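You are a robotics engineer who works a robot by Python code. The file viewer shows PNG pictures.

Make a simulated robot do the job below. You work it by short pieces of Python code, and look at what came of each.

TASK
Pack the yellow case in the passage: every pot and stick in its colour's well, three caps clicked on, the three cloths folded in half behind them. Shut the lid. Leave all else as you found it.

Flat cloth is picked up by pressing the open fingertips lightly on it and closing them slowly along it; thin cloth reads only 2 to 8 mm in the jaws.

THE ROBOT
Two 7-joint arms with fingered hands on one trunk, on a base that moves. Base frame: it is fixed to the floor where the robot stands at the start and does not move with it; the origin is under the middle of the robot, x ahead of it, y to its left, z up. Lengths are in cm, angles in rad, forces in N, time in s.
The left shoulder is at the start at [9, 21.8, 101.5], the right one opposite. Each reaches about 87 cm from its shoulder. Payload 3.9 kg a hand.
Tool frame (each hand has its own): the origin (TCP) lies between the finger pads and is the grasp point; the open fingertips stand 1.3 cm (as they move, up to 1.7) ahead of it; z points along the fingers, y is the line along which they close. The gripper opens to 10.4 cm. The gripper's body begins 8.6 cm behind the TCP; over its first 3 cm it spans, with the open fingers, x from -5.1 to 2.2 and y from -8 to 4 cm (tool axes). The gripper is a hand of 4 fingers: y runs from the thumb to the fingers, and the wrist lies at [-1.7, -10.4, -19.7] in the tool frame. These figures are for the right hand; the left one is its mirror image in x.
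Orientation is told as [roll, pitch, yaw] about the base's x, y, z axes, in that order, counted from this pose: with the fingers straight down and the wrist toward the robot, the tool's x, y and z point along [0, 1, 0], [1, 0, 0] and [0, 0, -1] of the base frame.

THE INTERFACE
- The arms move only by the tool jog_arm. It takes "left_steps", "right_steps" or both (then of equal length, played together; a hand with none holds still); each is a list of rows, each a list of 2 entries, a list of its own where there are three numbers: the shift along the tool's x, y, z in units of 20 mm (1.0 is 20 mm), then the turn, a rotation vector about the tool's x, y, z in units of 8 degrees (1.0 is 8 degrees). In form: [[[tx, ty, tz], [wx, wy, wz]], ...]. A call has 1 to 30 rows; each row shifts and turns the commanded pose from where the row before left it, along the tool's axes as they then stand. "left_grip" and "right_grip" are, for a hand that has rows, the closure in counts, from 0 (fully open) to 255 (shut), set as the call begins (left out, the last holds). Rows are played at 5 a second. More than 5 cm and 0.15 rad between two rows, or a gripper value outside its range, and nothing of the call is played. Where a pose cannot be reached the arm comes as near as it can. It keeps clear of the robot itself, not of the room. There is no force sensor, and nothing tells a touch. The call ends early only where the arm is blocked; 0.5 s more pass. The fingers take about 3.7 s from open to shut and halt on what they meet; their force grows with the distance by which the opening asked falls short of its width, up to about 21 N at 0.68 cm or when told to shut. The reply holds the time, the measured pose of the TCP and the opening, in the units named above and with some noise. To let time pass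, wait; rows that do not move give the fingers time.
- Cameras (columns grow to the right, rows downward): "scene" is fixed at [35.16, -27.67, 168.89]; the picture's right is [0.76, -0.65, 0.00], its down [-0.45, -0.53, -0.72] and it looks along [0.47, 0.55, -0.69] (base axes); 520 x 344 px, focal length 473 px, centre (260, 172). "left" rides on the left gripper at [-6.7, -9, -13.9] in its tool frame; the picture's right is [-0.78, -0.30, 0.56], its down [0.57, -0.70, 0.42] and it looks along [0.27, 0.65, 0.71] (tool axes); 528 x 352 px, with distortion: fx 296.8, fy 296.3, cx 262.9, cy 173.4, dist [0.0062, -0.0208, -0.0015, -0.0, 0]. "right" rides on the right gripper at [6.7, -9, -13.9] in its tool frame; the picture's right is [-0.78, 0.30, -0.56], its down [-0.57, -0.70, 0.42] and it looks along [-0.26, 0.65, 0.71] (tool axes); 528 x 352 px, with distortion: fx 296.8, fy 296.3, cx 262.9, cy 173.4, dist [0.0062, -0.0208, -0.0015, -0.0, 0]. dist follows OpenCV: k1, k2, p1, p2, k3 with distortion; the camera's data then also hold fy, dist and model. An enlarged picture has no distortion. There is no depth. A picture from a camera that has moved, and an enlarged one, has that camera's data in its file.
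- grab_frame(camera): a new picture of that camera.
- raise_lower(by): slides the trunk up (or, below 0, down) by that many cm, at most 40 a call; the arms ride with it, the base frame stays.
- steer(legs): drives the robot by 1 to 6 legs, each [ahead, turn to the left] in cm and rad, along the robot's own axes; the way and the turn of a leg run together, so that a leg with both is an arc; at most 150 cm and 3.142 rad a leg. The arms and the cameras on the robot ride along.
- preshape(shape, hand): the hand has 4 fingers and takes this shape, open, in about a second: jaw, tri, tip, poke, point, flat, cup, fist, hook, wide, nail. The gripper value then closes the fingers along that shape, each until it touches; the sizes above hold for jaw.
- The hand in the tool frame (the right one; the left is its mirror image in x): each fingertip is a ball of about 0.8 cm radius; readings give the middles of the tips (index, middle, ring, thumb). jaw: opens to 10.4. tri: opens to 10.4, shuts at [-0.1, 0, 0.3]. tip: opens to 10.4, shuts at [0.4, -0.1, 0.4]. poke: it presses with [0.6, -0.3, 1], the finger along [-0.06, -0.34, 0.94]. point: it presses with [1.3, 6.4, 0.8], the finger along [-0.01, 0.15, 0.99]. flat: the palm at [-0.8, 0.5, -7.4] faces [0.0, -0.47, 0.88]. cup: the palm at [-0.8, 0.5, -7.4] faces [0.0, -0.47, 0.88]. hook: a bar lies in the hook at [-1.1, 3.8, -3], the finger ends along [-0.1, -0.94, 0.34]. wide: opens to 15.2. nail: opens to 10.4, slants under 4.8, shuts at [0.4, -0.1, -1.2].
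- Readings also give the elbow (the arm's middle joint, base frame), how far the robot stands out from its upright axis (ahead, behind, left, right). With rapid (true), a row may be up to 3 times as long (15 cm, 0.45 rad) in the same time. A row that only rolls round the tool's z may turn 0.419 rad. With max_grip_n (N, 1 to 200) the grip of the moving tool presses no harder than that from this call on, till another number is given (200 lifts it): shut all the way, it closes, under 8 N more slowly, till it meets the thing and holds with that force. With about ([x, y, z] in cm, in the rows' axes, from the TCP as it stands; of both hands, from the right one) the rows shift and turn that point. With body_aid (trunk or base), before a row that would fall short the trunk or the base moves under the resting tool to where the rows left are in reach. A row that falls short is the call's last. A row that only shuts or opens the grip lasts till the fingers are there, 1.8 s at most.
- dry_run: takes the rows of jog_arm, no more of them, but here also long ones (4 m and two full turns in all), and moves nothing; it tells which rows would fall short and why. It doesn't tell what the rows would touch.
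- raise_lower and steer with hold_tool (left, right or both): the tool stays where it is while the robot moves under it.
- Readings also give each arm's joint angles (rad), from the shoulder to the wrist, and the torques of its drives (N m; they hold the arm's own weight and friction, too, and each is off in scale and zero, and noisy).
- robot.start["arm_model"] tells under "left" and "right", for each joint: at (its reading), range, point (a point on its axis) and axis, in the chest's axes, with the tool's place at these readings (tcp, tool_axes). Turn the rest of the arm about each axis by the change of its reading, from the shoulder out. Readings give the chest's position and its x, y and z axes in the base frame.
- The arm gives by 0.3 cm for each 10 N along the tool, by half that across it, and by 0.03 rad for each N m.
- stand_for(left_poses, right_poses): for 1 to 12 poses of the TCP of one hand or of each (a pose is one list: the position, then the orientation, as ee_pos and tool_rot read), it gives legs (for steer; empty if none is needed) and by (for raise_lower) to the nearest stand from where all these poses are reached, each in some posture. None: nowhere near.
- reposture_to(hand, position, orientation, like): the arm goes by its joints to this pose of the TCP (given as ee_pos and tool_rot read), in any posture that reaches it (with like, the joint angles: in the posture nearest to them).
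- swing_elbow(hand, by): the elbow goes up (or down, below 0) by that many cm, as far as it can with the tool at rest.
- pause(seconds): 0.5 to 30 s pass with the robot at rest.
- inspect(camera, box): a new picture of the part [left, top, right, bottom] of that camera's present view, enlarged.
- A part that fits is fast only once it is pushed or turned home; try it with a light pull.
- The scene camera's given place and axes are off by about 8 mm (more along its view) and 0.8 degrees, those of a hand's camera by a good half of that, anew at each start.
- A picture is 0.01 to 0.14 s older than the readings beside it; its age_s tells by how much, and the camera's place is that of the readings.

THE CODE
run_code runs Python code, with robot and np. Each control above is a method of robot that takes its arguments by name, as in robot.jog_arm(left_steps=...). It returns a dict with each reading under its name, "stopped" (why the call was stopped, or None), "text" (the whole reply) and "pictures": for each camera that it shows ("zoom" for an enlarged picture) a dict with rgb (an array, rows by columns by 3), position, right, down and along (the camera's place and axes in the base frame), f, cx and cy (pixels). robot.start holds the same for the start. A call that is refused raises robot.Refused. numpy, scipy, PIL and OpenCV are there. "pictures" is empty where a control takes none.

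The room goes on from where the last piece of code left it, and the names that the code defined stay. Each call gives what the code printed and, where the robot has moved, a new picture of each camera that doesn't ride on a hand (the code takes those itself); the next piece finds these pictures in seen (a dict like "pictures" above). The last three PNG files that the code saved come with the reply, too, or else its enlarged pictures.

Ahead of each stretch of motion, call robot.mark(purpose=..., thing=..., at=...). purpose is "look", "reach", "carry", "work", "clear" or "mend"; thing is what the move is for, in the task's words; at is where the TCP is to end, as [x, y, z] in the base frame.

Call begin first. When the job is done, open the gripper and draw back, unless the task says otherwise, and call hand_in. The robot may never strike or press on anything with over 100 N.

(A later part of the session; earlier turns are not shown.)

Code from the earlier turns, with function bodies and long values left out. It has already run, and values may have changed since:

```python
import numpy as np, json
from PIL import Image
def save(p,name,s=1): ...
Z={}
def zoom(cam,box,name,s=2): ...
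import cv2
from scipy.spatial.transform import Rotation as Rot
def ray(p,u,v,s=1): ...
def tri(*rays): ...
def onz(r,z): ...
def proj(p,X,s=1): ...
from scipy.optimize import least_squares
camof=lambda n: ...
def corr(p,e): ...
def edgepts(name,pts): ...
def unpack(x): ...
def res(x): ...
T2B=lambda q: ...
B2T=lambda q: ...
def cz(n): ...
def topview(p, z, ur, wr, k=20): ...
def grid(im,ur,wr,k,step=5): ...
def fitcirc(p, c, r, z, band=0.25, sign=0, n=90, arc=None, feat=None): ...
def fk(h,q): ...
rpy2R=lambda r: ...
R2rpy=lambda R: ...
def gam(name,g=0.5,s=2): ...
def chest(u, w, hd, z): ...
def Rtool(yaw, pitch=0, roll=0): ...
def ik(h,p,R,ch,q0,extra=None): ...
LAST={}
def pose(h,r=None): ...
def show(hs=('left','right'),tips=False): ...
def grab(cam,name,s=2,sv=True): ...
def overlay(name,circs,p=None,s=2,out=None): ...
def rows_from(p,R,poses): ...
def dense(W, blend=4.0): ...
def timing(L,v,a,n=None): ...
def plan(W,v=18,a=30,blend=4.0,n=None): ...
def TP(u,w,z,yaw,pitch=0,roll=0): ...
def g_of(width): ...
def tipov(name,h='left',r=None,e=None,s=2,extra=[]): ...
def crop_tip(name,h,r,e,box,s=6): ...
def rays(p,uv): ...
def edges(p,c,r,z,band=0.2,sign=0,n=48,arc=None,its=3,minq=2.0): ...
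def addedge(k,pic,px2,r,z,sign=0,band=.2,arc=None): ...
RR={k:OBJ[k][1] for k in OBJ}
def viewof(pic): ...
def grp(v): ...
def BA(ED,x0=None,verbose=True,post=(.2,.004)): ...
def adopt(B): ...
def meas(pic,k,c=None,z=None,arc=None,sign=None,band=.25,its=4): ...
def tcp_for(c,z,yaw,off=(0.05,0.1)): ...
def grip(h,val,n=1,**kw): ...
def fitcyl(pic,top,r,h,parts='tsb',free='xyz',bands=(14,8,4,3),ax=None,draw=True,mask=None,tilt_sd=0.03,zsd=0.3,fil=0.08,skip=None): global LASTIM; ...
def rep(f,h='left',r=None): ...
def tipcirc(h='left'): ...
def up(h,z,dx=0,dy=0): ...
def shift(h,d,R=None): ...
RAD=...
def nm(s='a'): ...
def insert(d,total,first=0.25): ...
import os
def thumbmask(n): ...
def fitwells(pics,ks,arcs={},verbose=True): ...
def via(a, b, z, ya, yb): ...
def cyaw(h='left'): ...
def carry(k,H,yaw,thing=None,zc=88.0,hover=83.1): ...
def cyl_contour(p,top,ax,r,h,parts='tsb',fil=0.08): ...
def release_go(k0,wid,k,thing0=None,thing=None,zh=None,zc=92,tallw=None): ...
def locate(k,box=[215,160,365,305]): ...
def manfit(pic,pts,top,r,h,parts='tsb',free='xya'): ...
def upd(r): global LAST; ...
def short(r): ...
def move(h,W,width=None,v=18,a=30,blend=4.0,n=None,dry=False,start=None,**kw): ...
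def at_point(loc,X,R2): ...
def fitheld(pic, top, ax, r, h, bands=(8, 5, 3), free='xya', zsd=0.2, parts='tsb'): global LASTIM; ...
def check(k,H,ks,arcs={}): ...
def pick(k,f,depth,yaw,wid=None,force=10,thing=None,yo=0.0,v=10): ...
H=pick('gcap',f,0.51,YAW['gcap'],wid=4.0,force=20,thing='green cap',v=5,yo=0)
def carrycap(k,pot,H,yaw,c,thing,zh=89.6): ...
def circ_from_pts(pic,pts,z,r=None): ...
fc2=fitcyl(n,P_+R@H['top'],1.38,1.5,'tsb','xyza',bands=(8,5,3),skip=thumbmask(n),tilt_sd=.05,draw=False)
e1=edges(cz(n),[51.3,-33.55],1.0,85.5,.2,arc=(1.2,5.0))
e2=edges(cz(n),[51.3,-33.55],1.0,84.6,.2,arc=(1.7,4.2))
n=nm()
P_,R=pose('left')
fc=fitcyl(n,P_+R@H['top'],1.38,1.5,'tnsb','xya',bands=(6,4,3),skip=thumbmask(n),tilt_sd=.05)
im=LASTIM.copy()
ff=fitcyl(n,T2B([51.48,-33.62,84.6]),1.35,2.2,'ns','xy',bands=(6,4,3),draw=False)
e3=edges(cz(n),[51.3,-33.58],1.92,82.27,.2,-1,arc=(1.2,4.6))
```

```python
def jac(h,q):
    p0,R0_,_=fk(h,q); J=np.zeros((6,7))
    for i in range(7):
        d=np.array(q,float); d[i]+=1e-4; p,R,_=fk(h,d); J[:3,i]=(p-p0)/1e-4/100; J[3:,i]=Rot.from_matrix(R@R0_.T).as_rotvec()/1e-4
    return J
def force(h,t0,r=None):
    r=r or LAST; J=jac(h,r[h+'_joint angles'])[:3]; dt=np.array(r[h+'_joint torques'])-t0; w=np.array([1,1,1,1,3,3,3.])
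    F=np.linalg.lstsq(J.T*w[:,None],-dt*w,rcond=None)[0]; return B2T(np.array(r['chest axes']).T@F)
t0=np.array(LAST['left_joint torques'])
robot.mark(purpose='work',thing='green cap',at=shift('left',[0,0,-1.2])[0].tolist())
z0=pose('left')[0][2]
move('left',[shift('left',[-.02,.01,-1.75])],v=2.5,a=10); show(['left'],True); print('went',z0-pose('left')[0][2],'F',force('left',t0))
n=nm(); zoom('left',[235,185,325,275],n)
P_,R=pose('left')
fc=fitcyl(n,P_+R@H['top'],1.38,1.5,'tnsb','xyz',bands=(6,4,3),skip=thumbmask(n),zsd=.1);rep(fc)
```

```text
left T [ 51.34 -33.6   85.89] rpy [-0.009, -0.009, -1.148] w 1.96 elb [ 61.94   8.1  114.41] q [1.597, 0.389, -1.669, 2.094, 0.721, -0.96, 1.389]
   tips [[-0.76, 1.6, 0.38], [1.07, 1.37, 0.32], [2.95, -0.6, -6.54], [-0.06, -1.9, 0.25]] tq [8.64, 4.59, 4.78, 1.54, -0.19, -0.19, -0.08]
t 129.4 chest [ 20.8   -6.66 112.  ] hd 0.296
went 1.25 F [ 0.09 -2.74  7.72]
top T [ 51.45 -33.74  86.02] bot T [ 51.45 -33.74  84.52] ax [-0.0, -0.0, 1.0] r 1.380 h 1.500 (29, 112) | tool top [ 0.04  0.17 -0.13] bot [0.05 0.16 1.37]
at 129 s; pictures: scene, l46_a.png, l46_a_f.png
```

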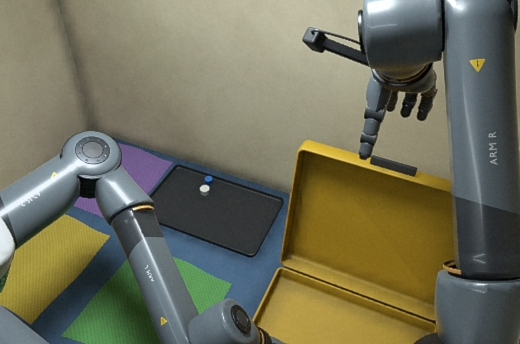

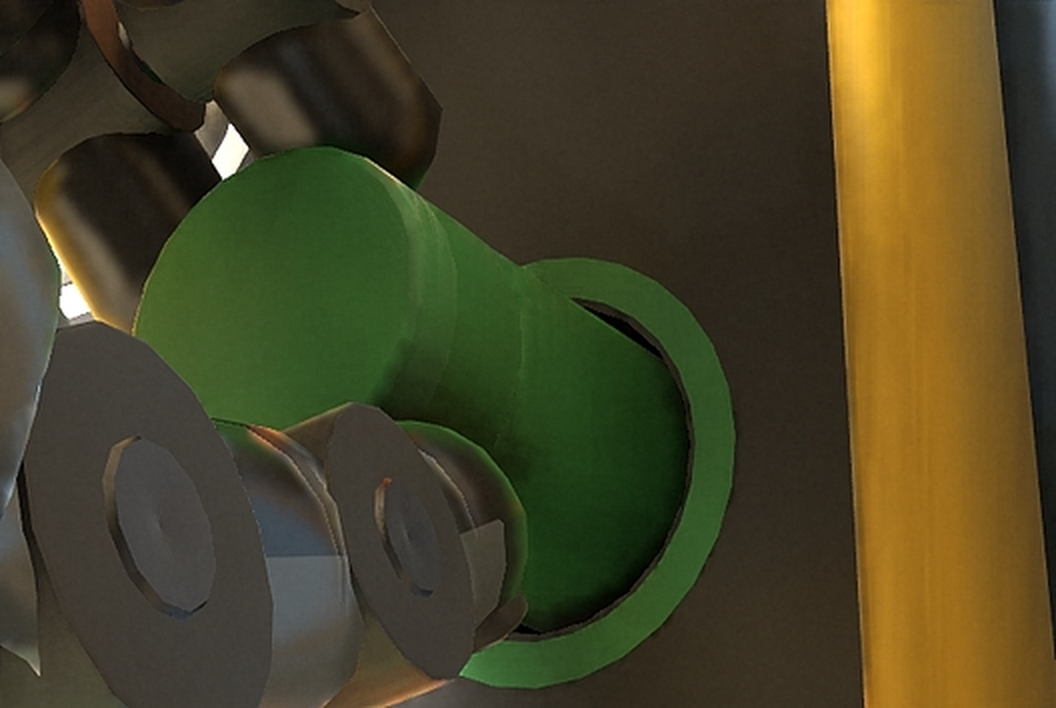

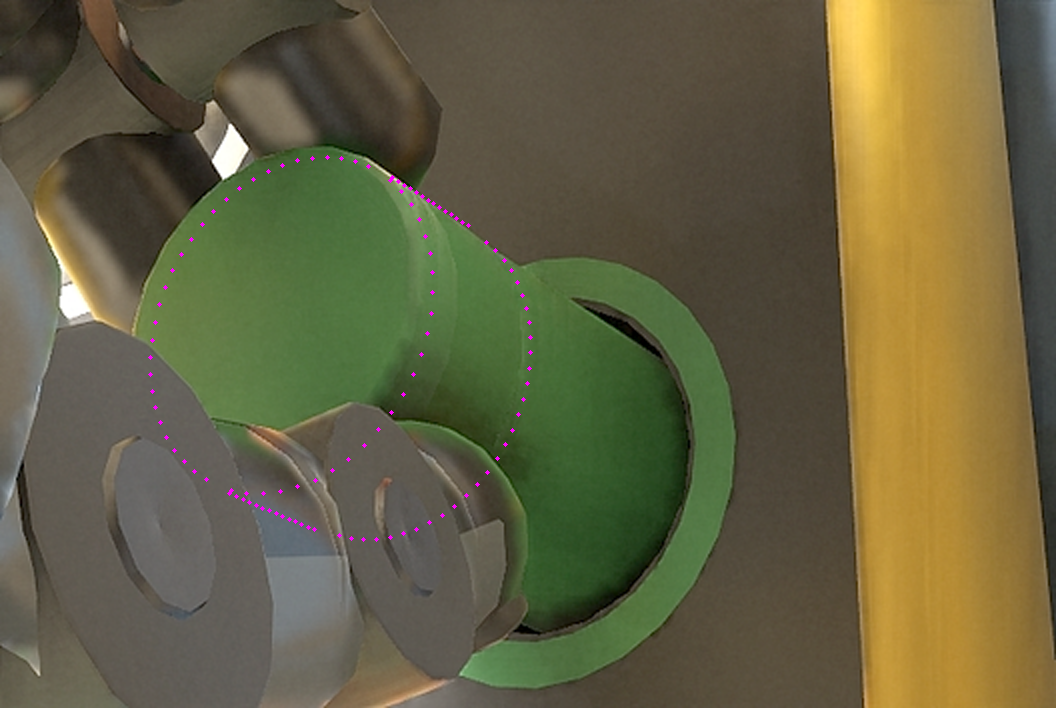

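```python
move('left',[shift('left',[0,0,-.45])],v=2.5,a=10); show(['left'],True); print('went',z0-pose('left')[0][2],'F',force('left',t0))
n=nm(); zoom('left',[235,185,325,275],n); nA=n
move('left',[shift('left',[0,0,1.5])],v=3,a=10); show(['left'],True); print('went',z0-pose('left')[0][2],'F',force('left',t0))
n=nm(); zoom('left',[235,185,325,275],n);
```

```text
left T [ 51.34 -33.63  85.84] rpy [-0.009, -0.012, -1.148] w 1.88 elb [ 61.94   8.09 114.2 ] q [1.593, 0.387, -1.669, 2.091, 0.712, -0.958, 1.391]
   tips [[-0.76, 1.6, 0.38], [1.07, 1.37, 0.32], [2.95, -0.6, -6.54], [0.01, -1.88, 0.18]] tq [6.95, 2.73, 1.59, 0.93, 0.6, -0.26, -0.16]
t 130.3 chest [ 20.76  -6.6  111.99] hd 0.296
went 1.2999999999999972 F [ 0.07  0.58 16.92]
left T [ 51.35 -33.58  86.44] rpy [-0.009, -0.002, -1.147] w 1.92 elb [ 61.93   8.12 114.69] q [1.606, 0.394, -1.653, 2.103, 0.745, -0.97, 1.379]
   tips [[-0.76, 1.6, 0.38], [1.08, 1.6, 0.27], [2.95, -0.6, -6.54], [0.01, -1.88, 0.18]] tq [11.59, 4.91, 9.7, 1.05, -1.27, -0.08, -0.1]
t 131.4 chest [ 20.87  -6.71 111.97] hd 0.295
went 0.7000000000000028 F [-0.27 -2.81 -2.24]
at 131 s; pictures: scene, l47_a.png, l48_a.png
```

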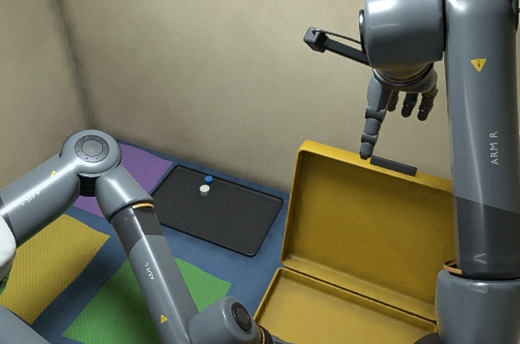

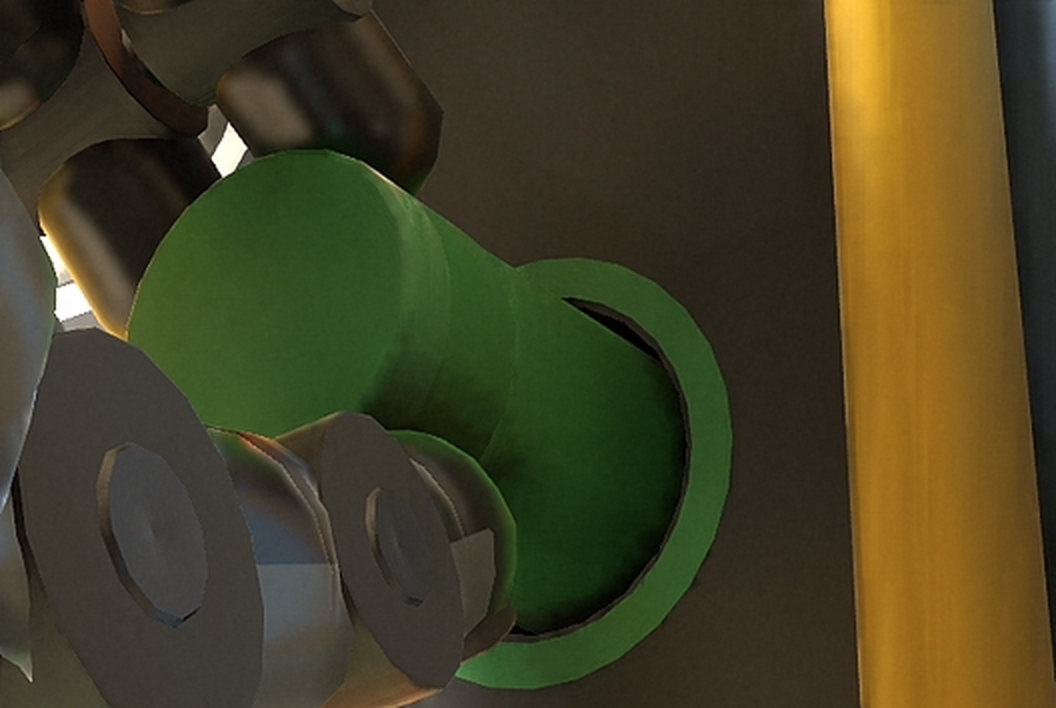

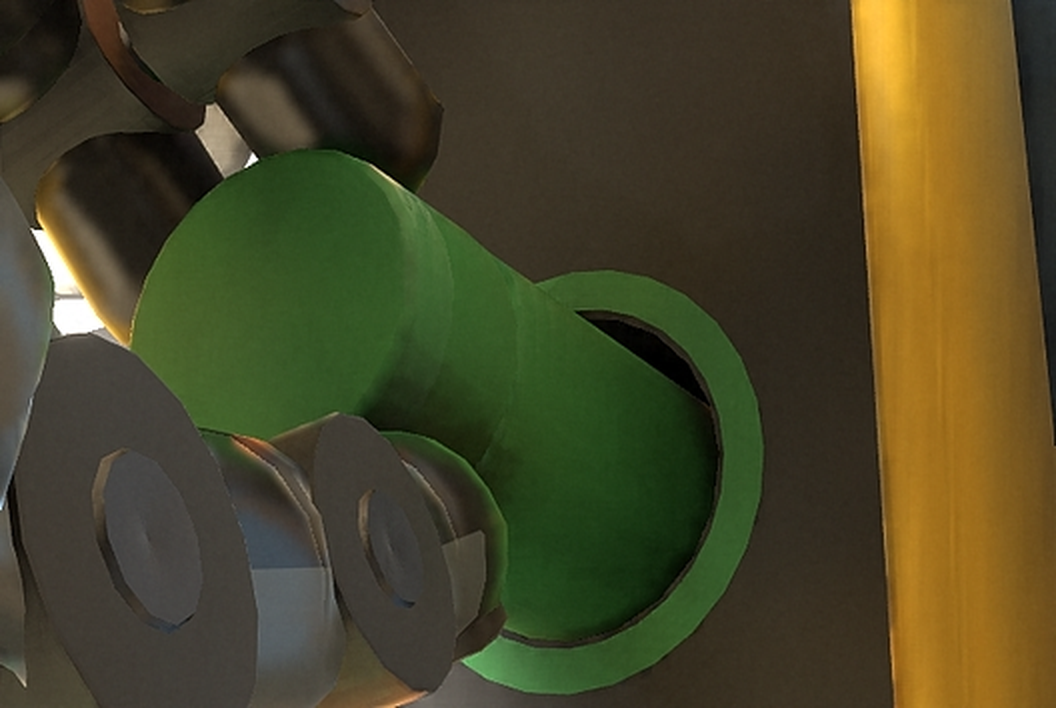

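```python
move('left',[shift('left',[0,0,-.56])],v=3,a=10); show(['left'])
f=release_go('gcap',3.8,'wcap',thing0='green cap',thing='white cap',zh=87.0,zc=91)
```

```text
left T [ 51.34 -33.58  86.01] rpy [-0.003, -0.003, -1.148] w 1.78 elb [ 61.84   7.94 114.79] q [1.618, 0.391, -1.667, 2.1, 0.738, -0.962, 1.395]
t 132.4 chest [ 20.85  -6.72 111.77] hd 0.296
left T [92.67  5.87 86.95] rpy [-0.003, 0.004, -0.13] w 3.76 elb [ 56.6   30.31 117.1 ] q [1.445, 1.189, -1.702, 1.705, 1.023, -0.771, 1.19]
t 138.5 chest [ 20.9   -6.7  112.16] hd 0.296
top T [92.5   5.72 81.76] bot T [92.5   5.72 80.26] ax [-0.0, -0.0, 1.0] r 1.200 h 1.503 (112, 112) | tool top [-0.15 -0.13  5.19] bot [-0.15 -0.12  6.69]
top T [92.55  5.75 81.66] bot T [92.55  5.75 80.15] ax [-0.0, -0.0, 1.0] r 1.207 h 1.511 (111, 112) | tool top [-0.12 -0.08  5.29] bot [-0.11 -0.07  6.8 ]
at 139 s; pictures: scene, l49_a.png, l50_a_f.png
```

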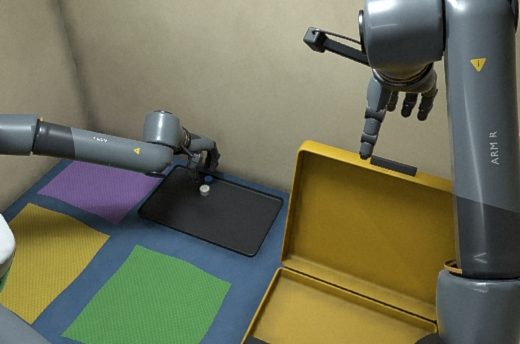

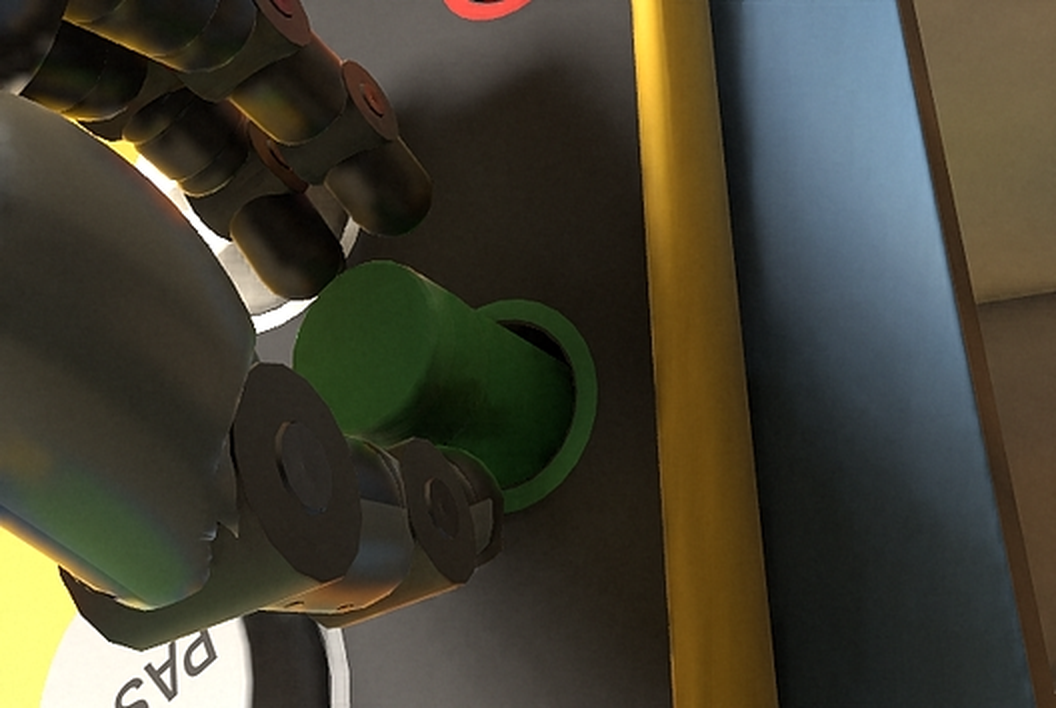

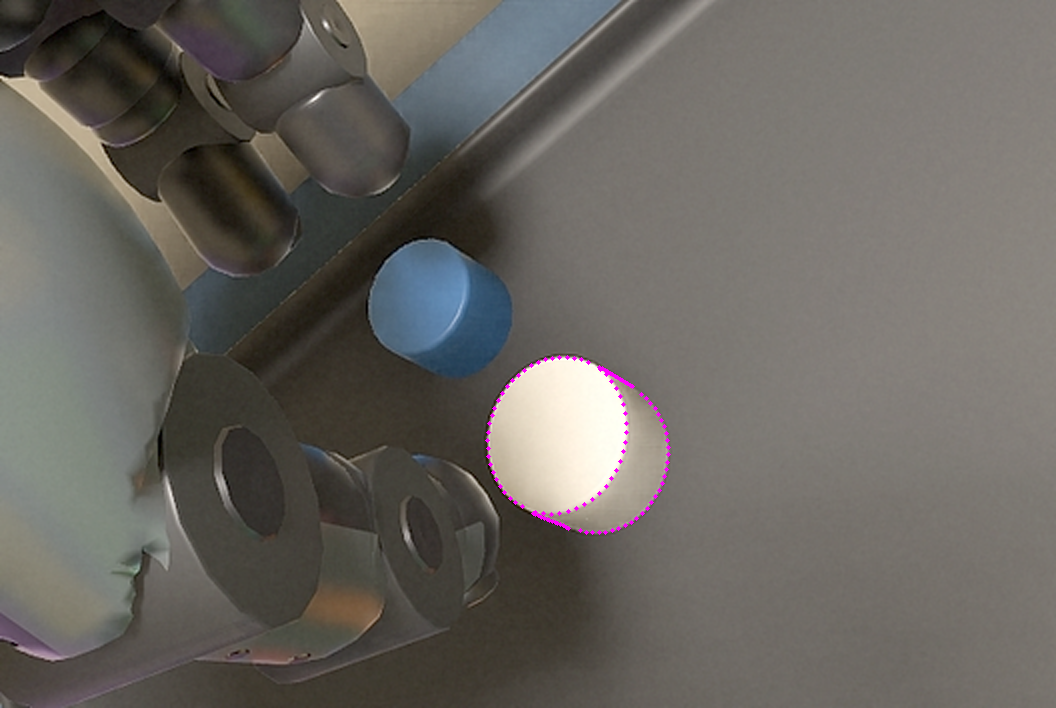

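```python
fb=fitcyl('l50_a',T2B([96.17,6.58,81.66]),1.0,1.5,'tnsb','xyr',draw=False);rep(fb)
def pickcap(k,top,yaw,wid,thing,ztcp=81.5,force_=20,yo=0.0):
    tgt=tcp_for(top[:2],ztcp,yaw,(0.05,yo)); mid=tcp_for(top[:2],83.8,yaw,(0.05,yo))
    robot.mark(purpose='reach',thing=thing,at=tgt[0].tolist())
    W=[mid,tgt]; t=move('left',W,v=14,blend=1.0,dry=True)['text']
    if 'every row' not in t: print(t); raise Exception
    r=move('left',W,v=14,a=20,blend=1.0,width=wid); show(['left'],True)
    n=nm(); zoom('left',[215,170,325,280],n)
    if short(r): raise Exception('short')
def closecap(k,ztop,force_=20):
    grip('left',255,max_grip_n=force_); show(['left'],True)
    P_,R=pose('left'); n=nm(); zoom('left',[215,170,325,280],n); os.remove(n+'.png')
    q=P_+R@[0.05,0,0]; q[2]=ztop
    g_=fitcyl(n,q,RAD[k],1.5,'tnsb','xya',bands=(14,8,4,3),skip=thumbmask(n),tilt_sd=.05); rep(g_)
    return dict(top=R.T@(g_['top']-P_),bot=R.T@(g_['bot']-P_),h=1.5)
pickcap('wcap',[92.55,5.75],-0.85,3.3,'white cap')
```

```text
top T [96.14  6.59 81.66] bot T [96.14  6.59 80.16] ax [0.0, -0.0, 1.0] r 1.030 h 1.500 (109, 112) | tool top [1.18 3.37 5.27] bot [1.18 3.38 6.77]
left T [92.57  5.69 81.54] rpy [0.007, 0.0, -0.848] w 3.18 elb [ 57.55  29.33 114.31] q [1.337, 1.112, -1.593, 1.457, 1.791, -0.543, -0.175]
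   tips [[-0.94, 2.39, 0.43], [1.08, 2.38, 0.4], [3.04, -0.71, -5.35], [0.02, -2.46, 0.31]] tq [15.77, 7.11, 8.75, -0.35, -0.82, 0.55, 0.05]
t 141.0 chest [ 20.88  -6.71 112.16] hd 0.296
at 141 s; pictures: scene, l51_a.png
```

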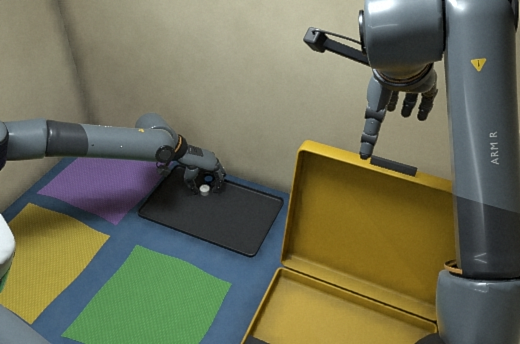

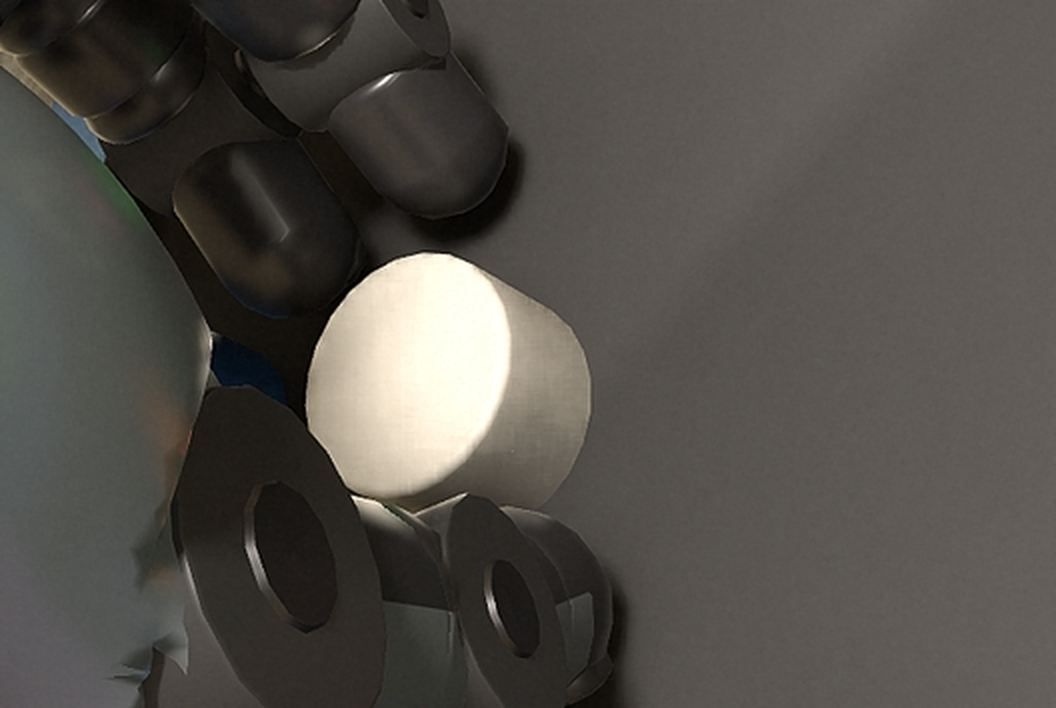

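```python
P_,R=pose('left'); ff=fitcyl('l51_a',T2B([92.55,5.75,81.66]),1.205,1.5,'tnsb','xy',bands=(14,8,4,3),skip=thumbmask('l51_a'),draw=False);rep(ff)
RAD['wcap']=1.205
H=closecap('wcap',81.66)
n=carrycap('wcap','white',H,-1.1,[57.3,-38.5],'white cap')
```

```text
top T [92.54  5.7  81.66] bot T [92.54  5.7  80.16] ax [-0.0, -0.0, 1.0] r 1.205 h 1.500 (57, 112) | tool top [-0.01 -0.02 -0.12] bot [-0.02 -0.02  1.38]
left T [92.53  5.68 81.55] rpy [0.007, 0.0, -0.848] w 1.48 elb [ 57.55  29.33 114.31] q [1.339, 1.112, -1.595, 1.459, 1.789, -0.545, -0.173]
   tips [[-0.83, 1.54, 0.38], [1.09, 1.55, 0.43], [3.0, -0.71, -5.56], [0.02, -1.85, 0.29]] tq [14.86, 7.47, 8.95, -0.17, -0.8, 0.68, 0.0]
t 142.1 chest [ 20.87  -6.71 112.16] hd 0.296
top T [92.63  5.69 81.66] bot T [92.64  5.69 80.16] ax [-0.008, 0.005, 1.0] r 1.205 h 1.500 (56, 112) | tool top [ 0.08  0.06 -0.11] bot [0.08 0.07 1.39]
left T [ 57.15 -38.35  89.65] rpy [-0.002, -0.002, -1.097] w 1.36 elb [ 61.15   5.36 116.6 ] q [1.682, 0.321, -1.578, 1.864, 0.949, -0.922, 1.232]
   tips [[-0.83, 1.54, 0.38], [1.1, 1.34, 0.31], [3.05, -0.52, -6.45], [-0.05, -1.57, 0.35]] tq [11.76, 6.41, 10.07, 0.58, -1.38, 0.38, 0.05]
t 146.5 chest [ 20.9   -6.72 112.04] hd 0.296
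at 147 s; pictures: scene, l52_a_f.png, l53_a.png
```

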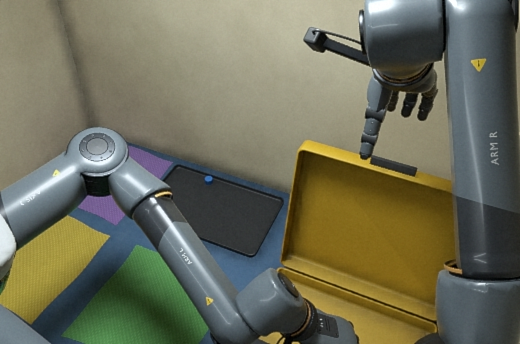

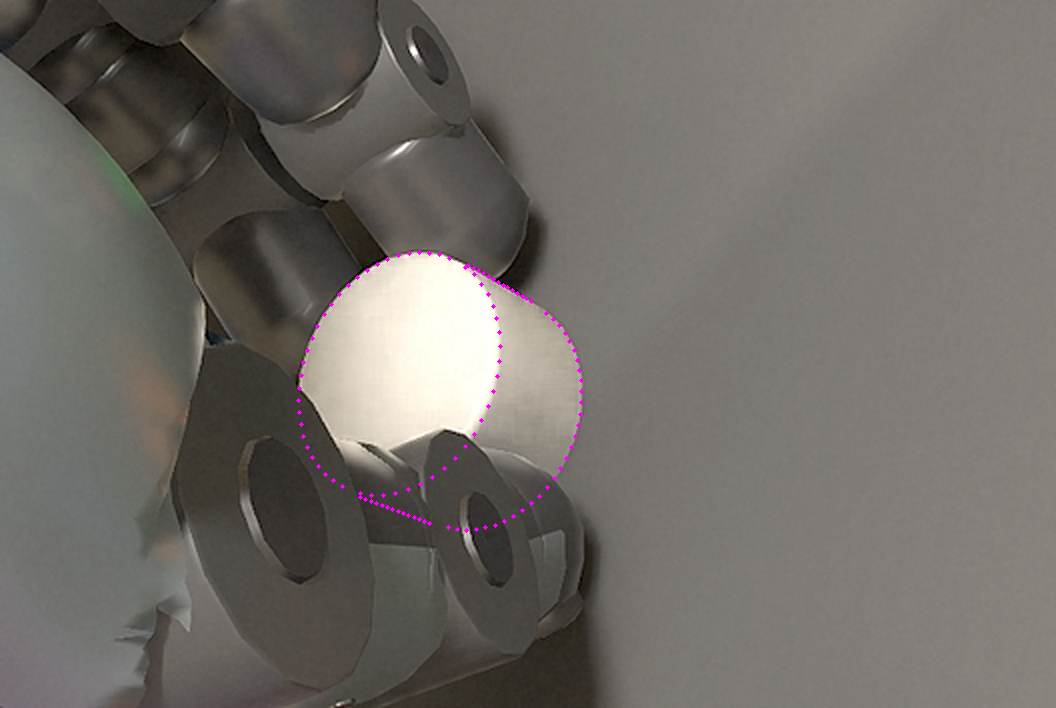

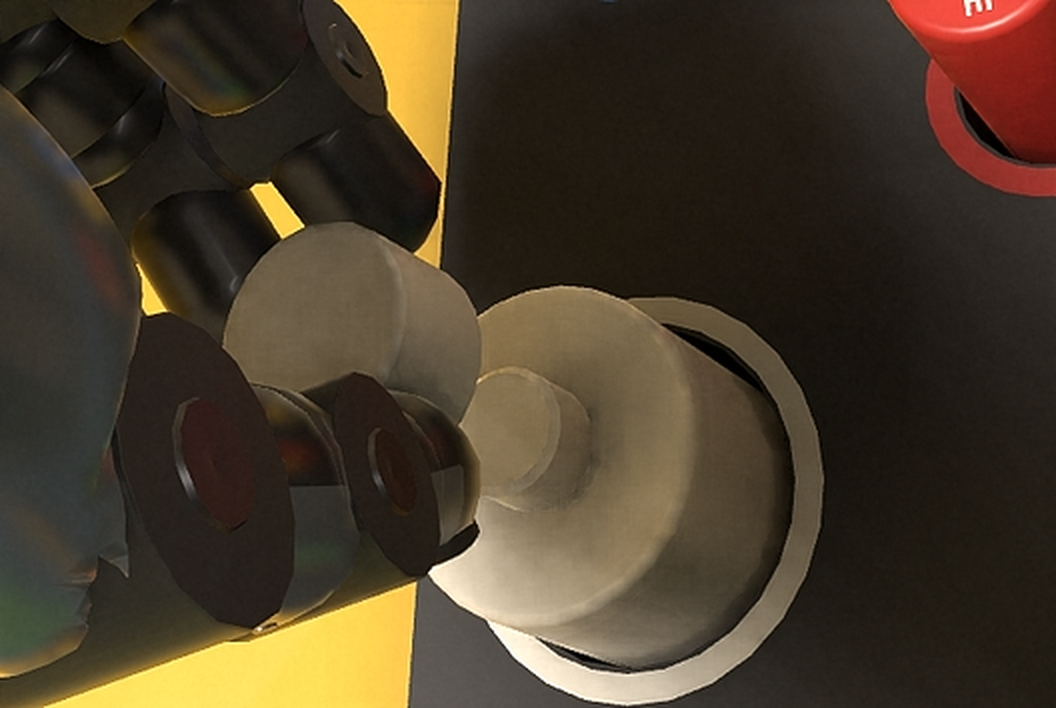

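```python
def capcheck(n,k,pot,H,c,zs=84.6,bands=(12,8,4,3)):
    P_,R=pose('left'); sk=thumbmask(n)
    fc=fitcyl(n,P_+R@H['top'],RAD[k],1.5,'tnsb','xya',bands=(8,5,3),skip=sk,tilt_sd=.05);rep(fc); im=LASTIM.copy()
    capc=proj(cz(n),(fc['top']+fc['bot'])/2,2)[0]; capr=np.linalg.norm(proj(cz(n),fc['bot'],2)[0]-capc)+RAD[k]*Z[n]['f']*2/17.5
    sk2=lambda u,v: sk(u,v) or np.hypot(u-capc[0],v-capc[1])<capr
    ff=fitcyl(n,T2B([*c,zs]),RAD[pot],2.2,'tns','xy',bands=bands,draw=False,skip=sk2);rep(ff)
    f2=fitcyl(n,ff['top'],RAD[pot],2.2,'tns','xyz',bands=(4,3),draw=False,skip=sk2);rep(f2)
    e3=edges(cz(n),c,RR['W'+pot]+.4,82.3,.25,-1,arc=(1.2,4.6));print('ring',e3['c'],e3['r'],e3['n'])
    for u,v in proj(cz(n),cyl_contour(cz(n),ff['top'],ff['ax'],RAD[pot],2.2,'tns')[0],2): cv2.circle(im,(int(u),int(v)),2,(0,255,255),-1)
    Image.fromarray(im).save(n+'_f.png')
    d=B2T(ff['top']-fc['bot']); print('delta',d); return d,fc,ff
d,fc,ff=capcheck(n,'wcap','white',H,[57.3,-38.5])
```

```text
top T [ 57.33 -38.51  89.76] bot T [ 57.32 -38.54  88.26] ax [0.005, 0.019, 1.0] r 1.205 h 1.500 (55, 112) | tool top [ 0.09  0.22 -0.11] bot [0.07 0.24 1.39]
top T [ 57.51 -38.54  84.6 ] bot T [ 57.51 -38.54  82.4 ] ax [-0.0, -0.0, 1.0] r 2.150 h 2.200 (51, 82) | tool top [0.25 0.32 5.05] bot [0.25 0.32 7.25]
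top T [ 57.45 -38.5   84.75] bot T [ 57.45 -38.5   82.55] ax [-0.0, -0.0, 1.0] r 2.150 h 2.200 (50, 82) | tool top [0.21 0.26 4.9 ] bot [0.21 0.25 7.1 ]
ring [ 57.41 -38.55] 2.7186856928959866 37
delta [ 0.19 -0.   -3.66]
at 147 s; pictures: l53_a_f.png
```

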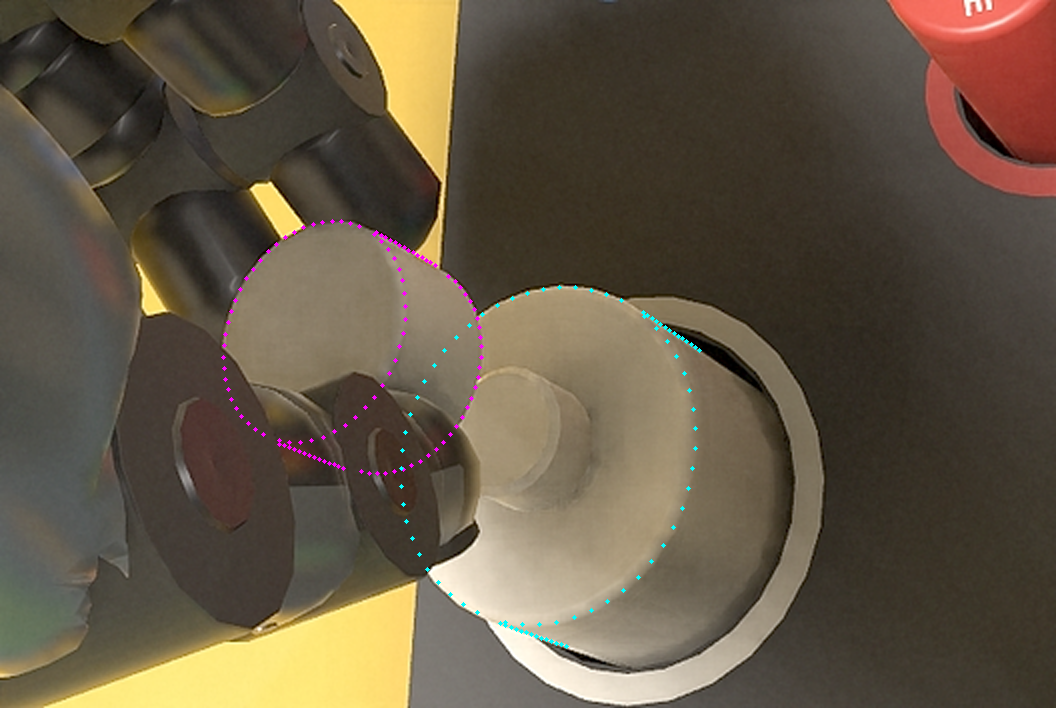

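```python
def presscap(d,thing,over=0.9):
    global t0
    z0=pose('left')[0][2]; L=-d[2]
    robot.mark(purpose='work',thing=thing,at=shift('left',[d[0],d[1],-L])[0].tolist())
    move('left',[shift('left',[d[0],d[1],-(L-1.2)])],v=6); show(['left'],True)
    t0=np.array(LAST['left_joint torques']); z1=pose('left')[0][2]
    n=nm(); zoom('left',[235,185,325,275],n); return n
n=presscap([.17,.01,-3.6],'white cap')
H['top']=R.T@(fc['top']-P_) if False else H['top']+[0,.15,0]
d,fc,ff=capcheck(n,'wcap','white',H,[57.48,-38.52],zs=84.65,bands=(8,5,3))
```

```text
left T [ 57.25 -38.36  87.24] rpy [-0.002, -0.004, -1.099] w 1.32 elb [ 61.19   5.24 115.1 ] q [1.641, 0.3, -1.613, 1.84, 0.89, -0.902, 1.248]
   tips [[-0.83, 1.54, 0.38], [1.1, 1.34, 0.31], [3.05, -0.52, -6.45], [-0.09, -1.78, 0.24]] tq [12.07, 5.17, 10.03, 0.31, -1.36, 0.37, 0.01]
t 147.8 chest [ 20.89  -6.73 112.04] hd 0.296
top T [ 57.39 -38.51  87.35] bot T [ 57.39 -38.54  85.85] ax [0.001, 0.022, 1.0] r 1.205 h 1.500 (51, 112) | tool top [ 0.05  0.2  -0.11] bot [0.04 0.22 1.39]
top T [ 57.45 -38.49  84.65] bot T [ 57.45 -38.49  82.45] ax [-0.0, -0.0, 1.0] r 2.150 h 2.200 (28, 82) | tool top [0.13 0.2  2.59] bot [0.13 0.19 4.79]
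top T [ 57.46 -38.5   84.63] bot T [ 57.46 -38.5   82.43] ax [-0.0, -0.0, 1.0] r 2.150 h 2.200 (28, 82) | tool top [0.13 0.21 2.62] bot [0.14 0.21 4.82]
ring [ 57.39 -38.53] 2.715988800370498 31
delta [ 0.07  0.05 -1.2 ]
at 148 s; pictures: scene, l54_a.png, l54_a_f.png
```

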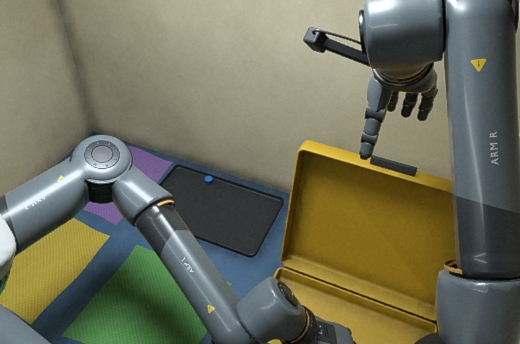

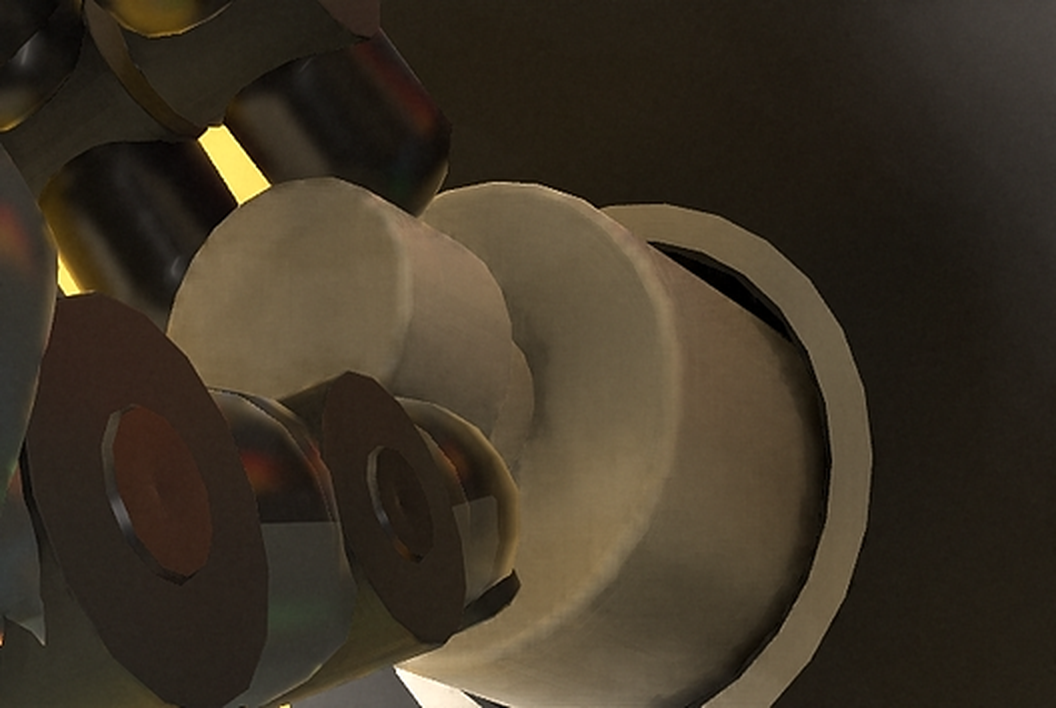

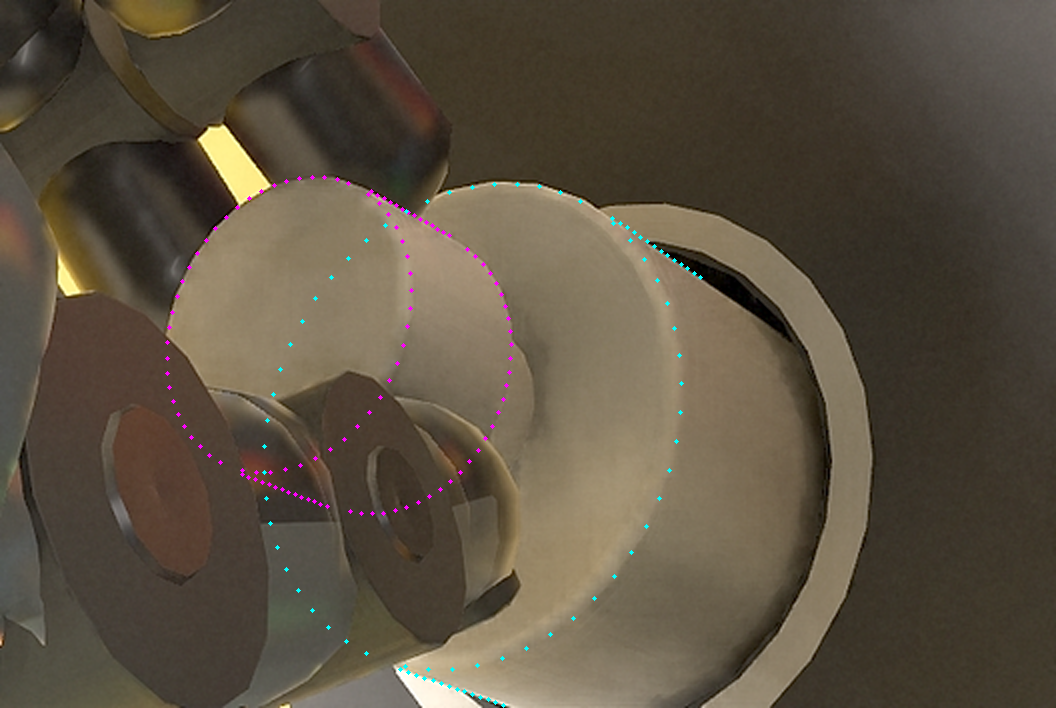

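```python
def press_pull(dx,dy,L=1.2,over=0.95):
    z0=pose('left')[0][2]
    move('left',[shift('left',[dx,dy,-.15]),shift('left',[dx,dy,-(L+over)])],v=2.5,a=10,blend=.1); show(['left'],True); print('went',z0-pose('left')[0][2],'F',force('left',t0))
    n=nm(); zoom('left',[235,185,325,275],n)
    move('left',[shift('left',[0,0,over+.55])],v=3,a=10); show(['left'],True); print('went',z0-pose('left')[0][2],'F',force('left',t0))
    n=nm(); zoom('left',[235,185,325,275],n)
press_pull(.07,.05)
```

```text
left T [ 57.36 -38.36  86.03] rpy [-0.002, -0.012, -1.1] w 1.4 elb [ 61.16   5.15 114.11] q [1.611, 0.286, -1.632, 1.822, 0.845, -0.89, 1.258]
   tips [[-0.84, 1.4, 0.4], [1.1, 1.34, 0.31], [3.05, -0.52, -6.45], [-0.04, -1.7, 0.26]] tq [7.01, 2.16, 2.25, 1.22, 0.54, -0.14, -0.16]
t 149.1 chest [ 20.77  -6.59 112.08] hd 0.296
went 1.2099999999999937 F [ 0.95  1.1  17.01]
left T [ 57.33 -38.26  86.61] rpy [-0.002, -0.003, -1.099] w 1.38 elb [ 61.25   5.33 114.5 ] q [1.621, 0.297, -1.618, 1.834, 0.871, -0.902, 1.246]
   tips [[-0.84, 1.4, 0.4], [1.1, 1.34, 0.31], [3.05, -0.52, -6.45], [-0.04, -1.7, 0.26]] tq [12.66, 5.55, 10.22, 0.94, -1.23, 0.28, -0.04]
t 150.2 chest [ 20.88  -6.7  112.03] hd 0.296
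went 0.6299999999999955 F [ 1.08 -3.05 -2.46]
at 150 s; pictures: scene, l55_a.png, l56_a.png
```

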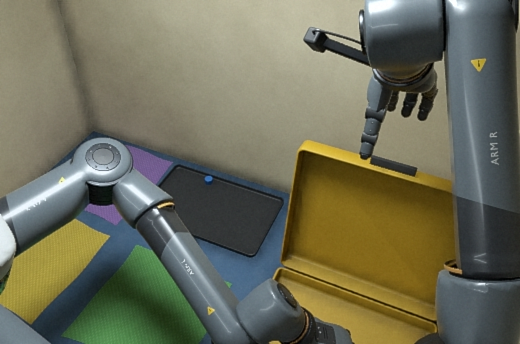

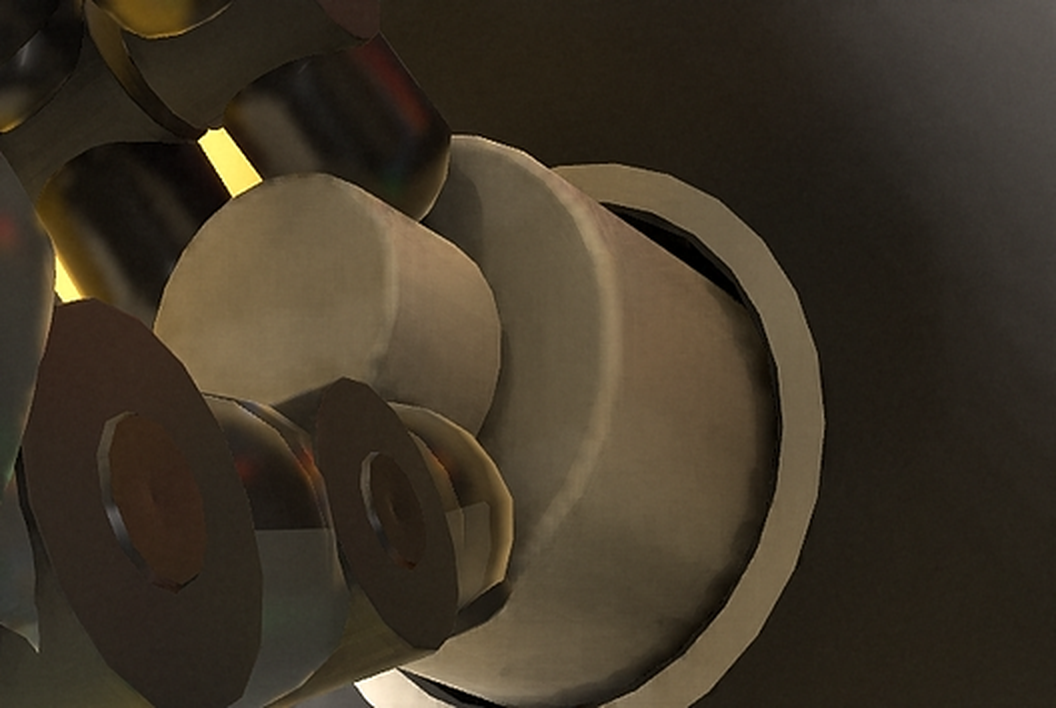

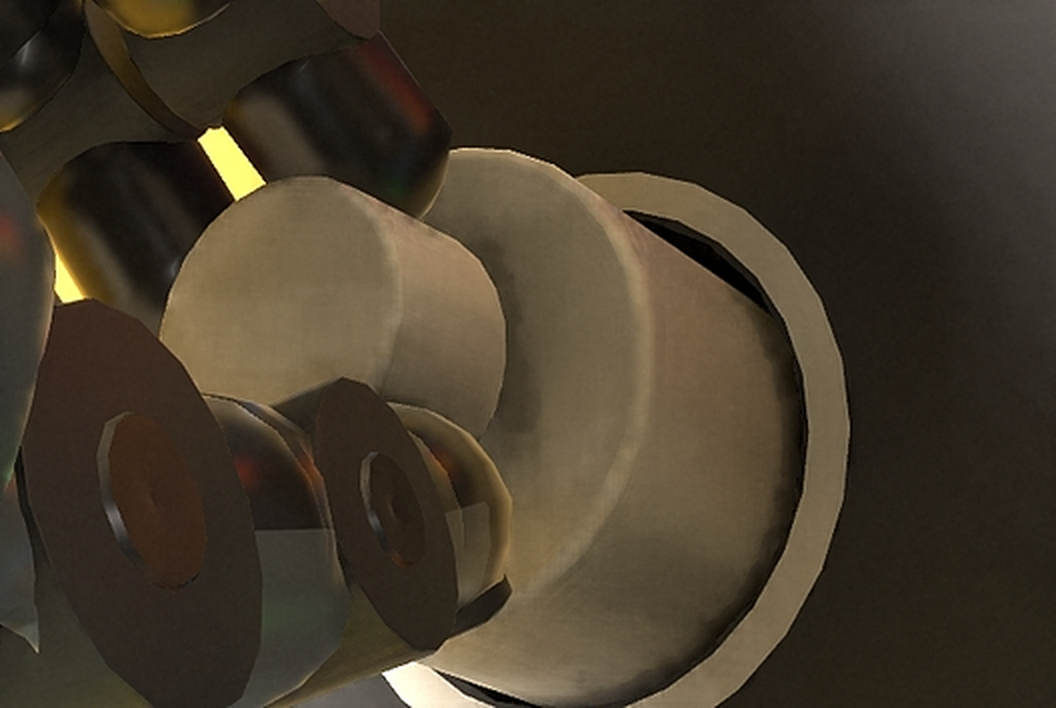

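```python
for pic,zt in (('l55_a',86.03),('l56_a',86.61)):
    sk=thumbmask(pic); p=cz(pic)
    ff=fitcyl(pic,T2B([57.46,-38.49,84.65]),2.15,2.2,'tns','xy',bands=(10,6,4,3),draw=False,skip=lambda u,v:u<450 and v<660 or sk(u,v)); c=B2T(ff['top']); print(pic,'pot',c,ff['inl'])
    for dz in(.11,.2,.3):
        fc=fitcyl(pic,T2B([57.45,-38.5,zt+dz]),1.205,1.5,'tnsb','xya',bands=(10,6,4,3),skip=sk,tilt_sd=.05,draw=False); print(' cap',dz,B2T(fc['top']),B2T(fc['bot']),fc['inl'])
for pic,zt in (('l46_a',85.89),('l47_a',85.84),('l48_a',86.44)):
    sk=thumbmask(pic)
    for dz in(.2,.3,.4):
        fc=fitcyl(pic,T2B([51.43,-33.62,zt+dz]),1.38,1.5,'ts','xy',bands=(10,6,4,3),skip=sk,tilt_sd=.05,draw=False); print(pic,' cap',dz,B2T(fc['top']),fc['inl'])
```

```text
l55_a pot [ 57.47 -38.48  84.65] (27, 82)
 cap 0.11 [ 57.64 -38.55  86.14] [ 57.63 -38.59  84.64] (46, 112)
 cap 0.2 [ 57.57 -38.51  86.23] [ 57.56 -38.54  84.73] (51, 112)
 cap 0.3 [ 57.5  -38.47  86.33] [ 57.49 -38.49  84.83] (50, 112)
l56_a pot [ 57.44 -38.47  84.65] (27, 82)
 cap 0.11 [ 57.54 -38.42  86.72] [ 57.51 -38.51  85.22] (51, 112)
 cap 0.2 [ 57.48 -38.38  86.81] [ 57.45 -38.46  85.31] (52, 112)
 cap 0.3 [ 57.41 -38.34  86.91] [ 57.37 -38.41  85.41] (51, 112)
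l46_a  cap 0.2 [ 51.56 -33.83  86.09] (30, 58)
l46_a  cap 0.3 [ 51.49 -33.78  86.19] (31, 58)
l46_a  cap 0.4 [ 51.41 -33.72  86.29] (31, 58)
l47_a  cap 0.2 [ 51.62 -33.86  86.04] (28, 58)
l47_a  cap 0.3 [ 51.54 -33.8   86.14] (29, 58)
l47_a  cap 0.4 [ 51.46 -33.74  86.24] (30, 58)
l48_a  cap 0.2 [ 51.58 -33.8   86.64] (27, 58)
l48_a  cap 0.3 [ 51.5  -33.74  86.74] (25, 58)
l48_a  cap 0.4 [ 51.42 -33.69  86.84] (28, 58)
at 150 s; pictures: none, as the robot has not moved
```

```python
robot.mark(purpose='mend',thing='white cap',at=shift('left',[0,0,-.5])[0].tolist())
move('left',[shift('left',[.02,-.08,-.15])],n=3,width=2.9); show(['left'],True)
n=nm(); zoom('left',[235,185,325,275],n); sk=thumbmask(n)
ff=fitcyl(n,T2B([57.46,-38.49,84.65]),2.15,2.2,'tns','xy',bands=(10,6,4,3),draw=False,skip=lambda u,v:u<450 and v<660 or sk(u,v)); print('pot',B2T(ff['top']))
for z in(86.25,86.35,86.45):
    fc=fitcyl(n,T2B([57.45,-38.5,z]),1.205,1.5,'tnsb','xy',bands=(14,8,4,3),skip=sk,draw=False); print(' cap',B2T(fc['top']),B2T(fc['bot']),fc['inl'])
```

```text
left T [ 57.37 -38.42  86.49] rpy [-0.002, -0.003, -1.099] w 2.8 elb [ 61.25   5.11 114.79] q [1.634, 0.293, -1.628, 1.827, 0.874, -0.89, 1.255]
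   tips [[-0.95, 2.23, 0.42], [1.03, 2.17, 0.38], [3.0, -0.72, -5.51], [-0.04, -2.33, 0.31]] tq [12.17, 6.35, 10.4, 0.94, -1.23, 0.21, -0.04]
t 151.8 chest [ 20.88  -6.71 112.05] hd 0.296
pot [ 57.47 -38.5   84.65]
 cap [ 57.54 -38.52  86.25] [ 57.54 -38.52  84.75] (48, 112)
 cap [ 57.48 -38.48  86.35] [ 57.48 -38.48  84.85] (50, 112)
 cap [ 57.41 -38.44  86.45] [ 57.41 -38.44  84.95] (49, 112)
at 152 s; pictures: scene, l57_a.png
```

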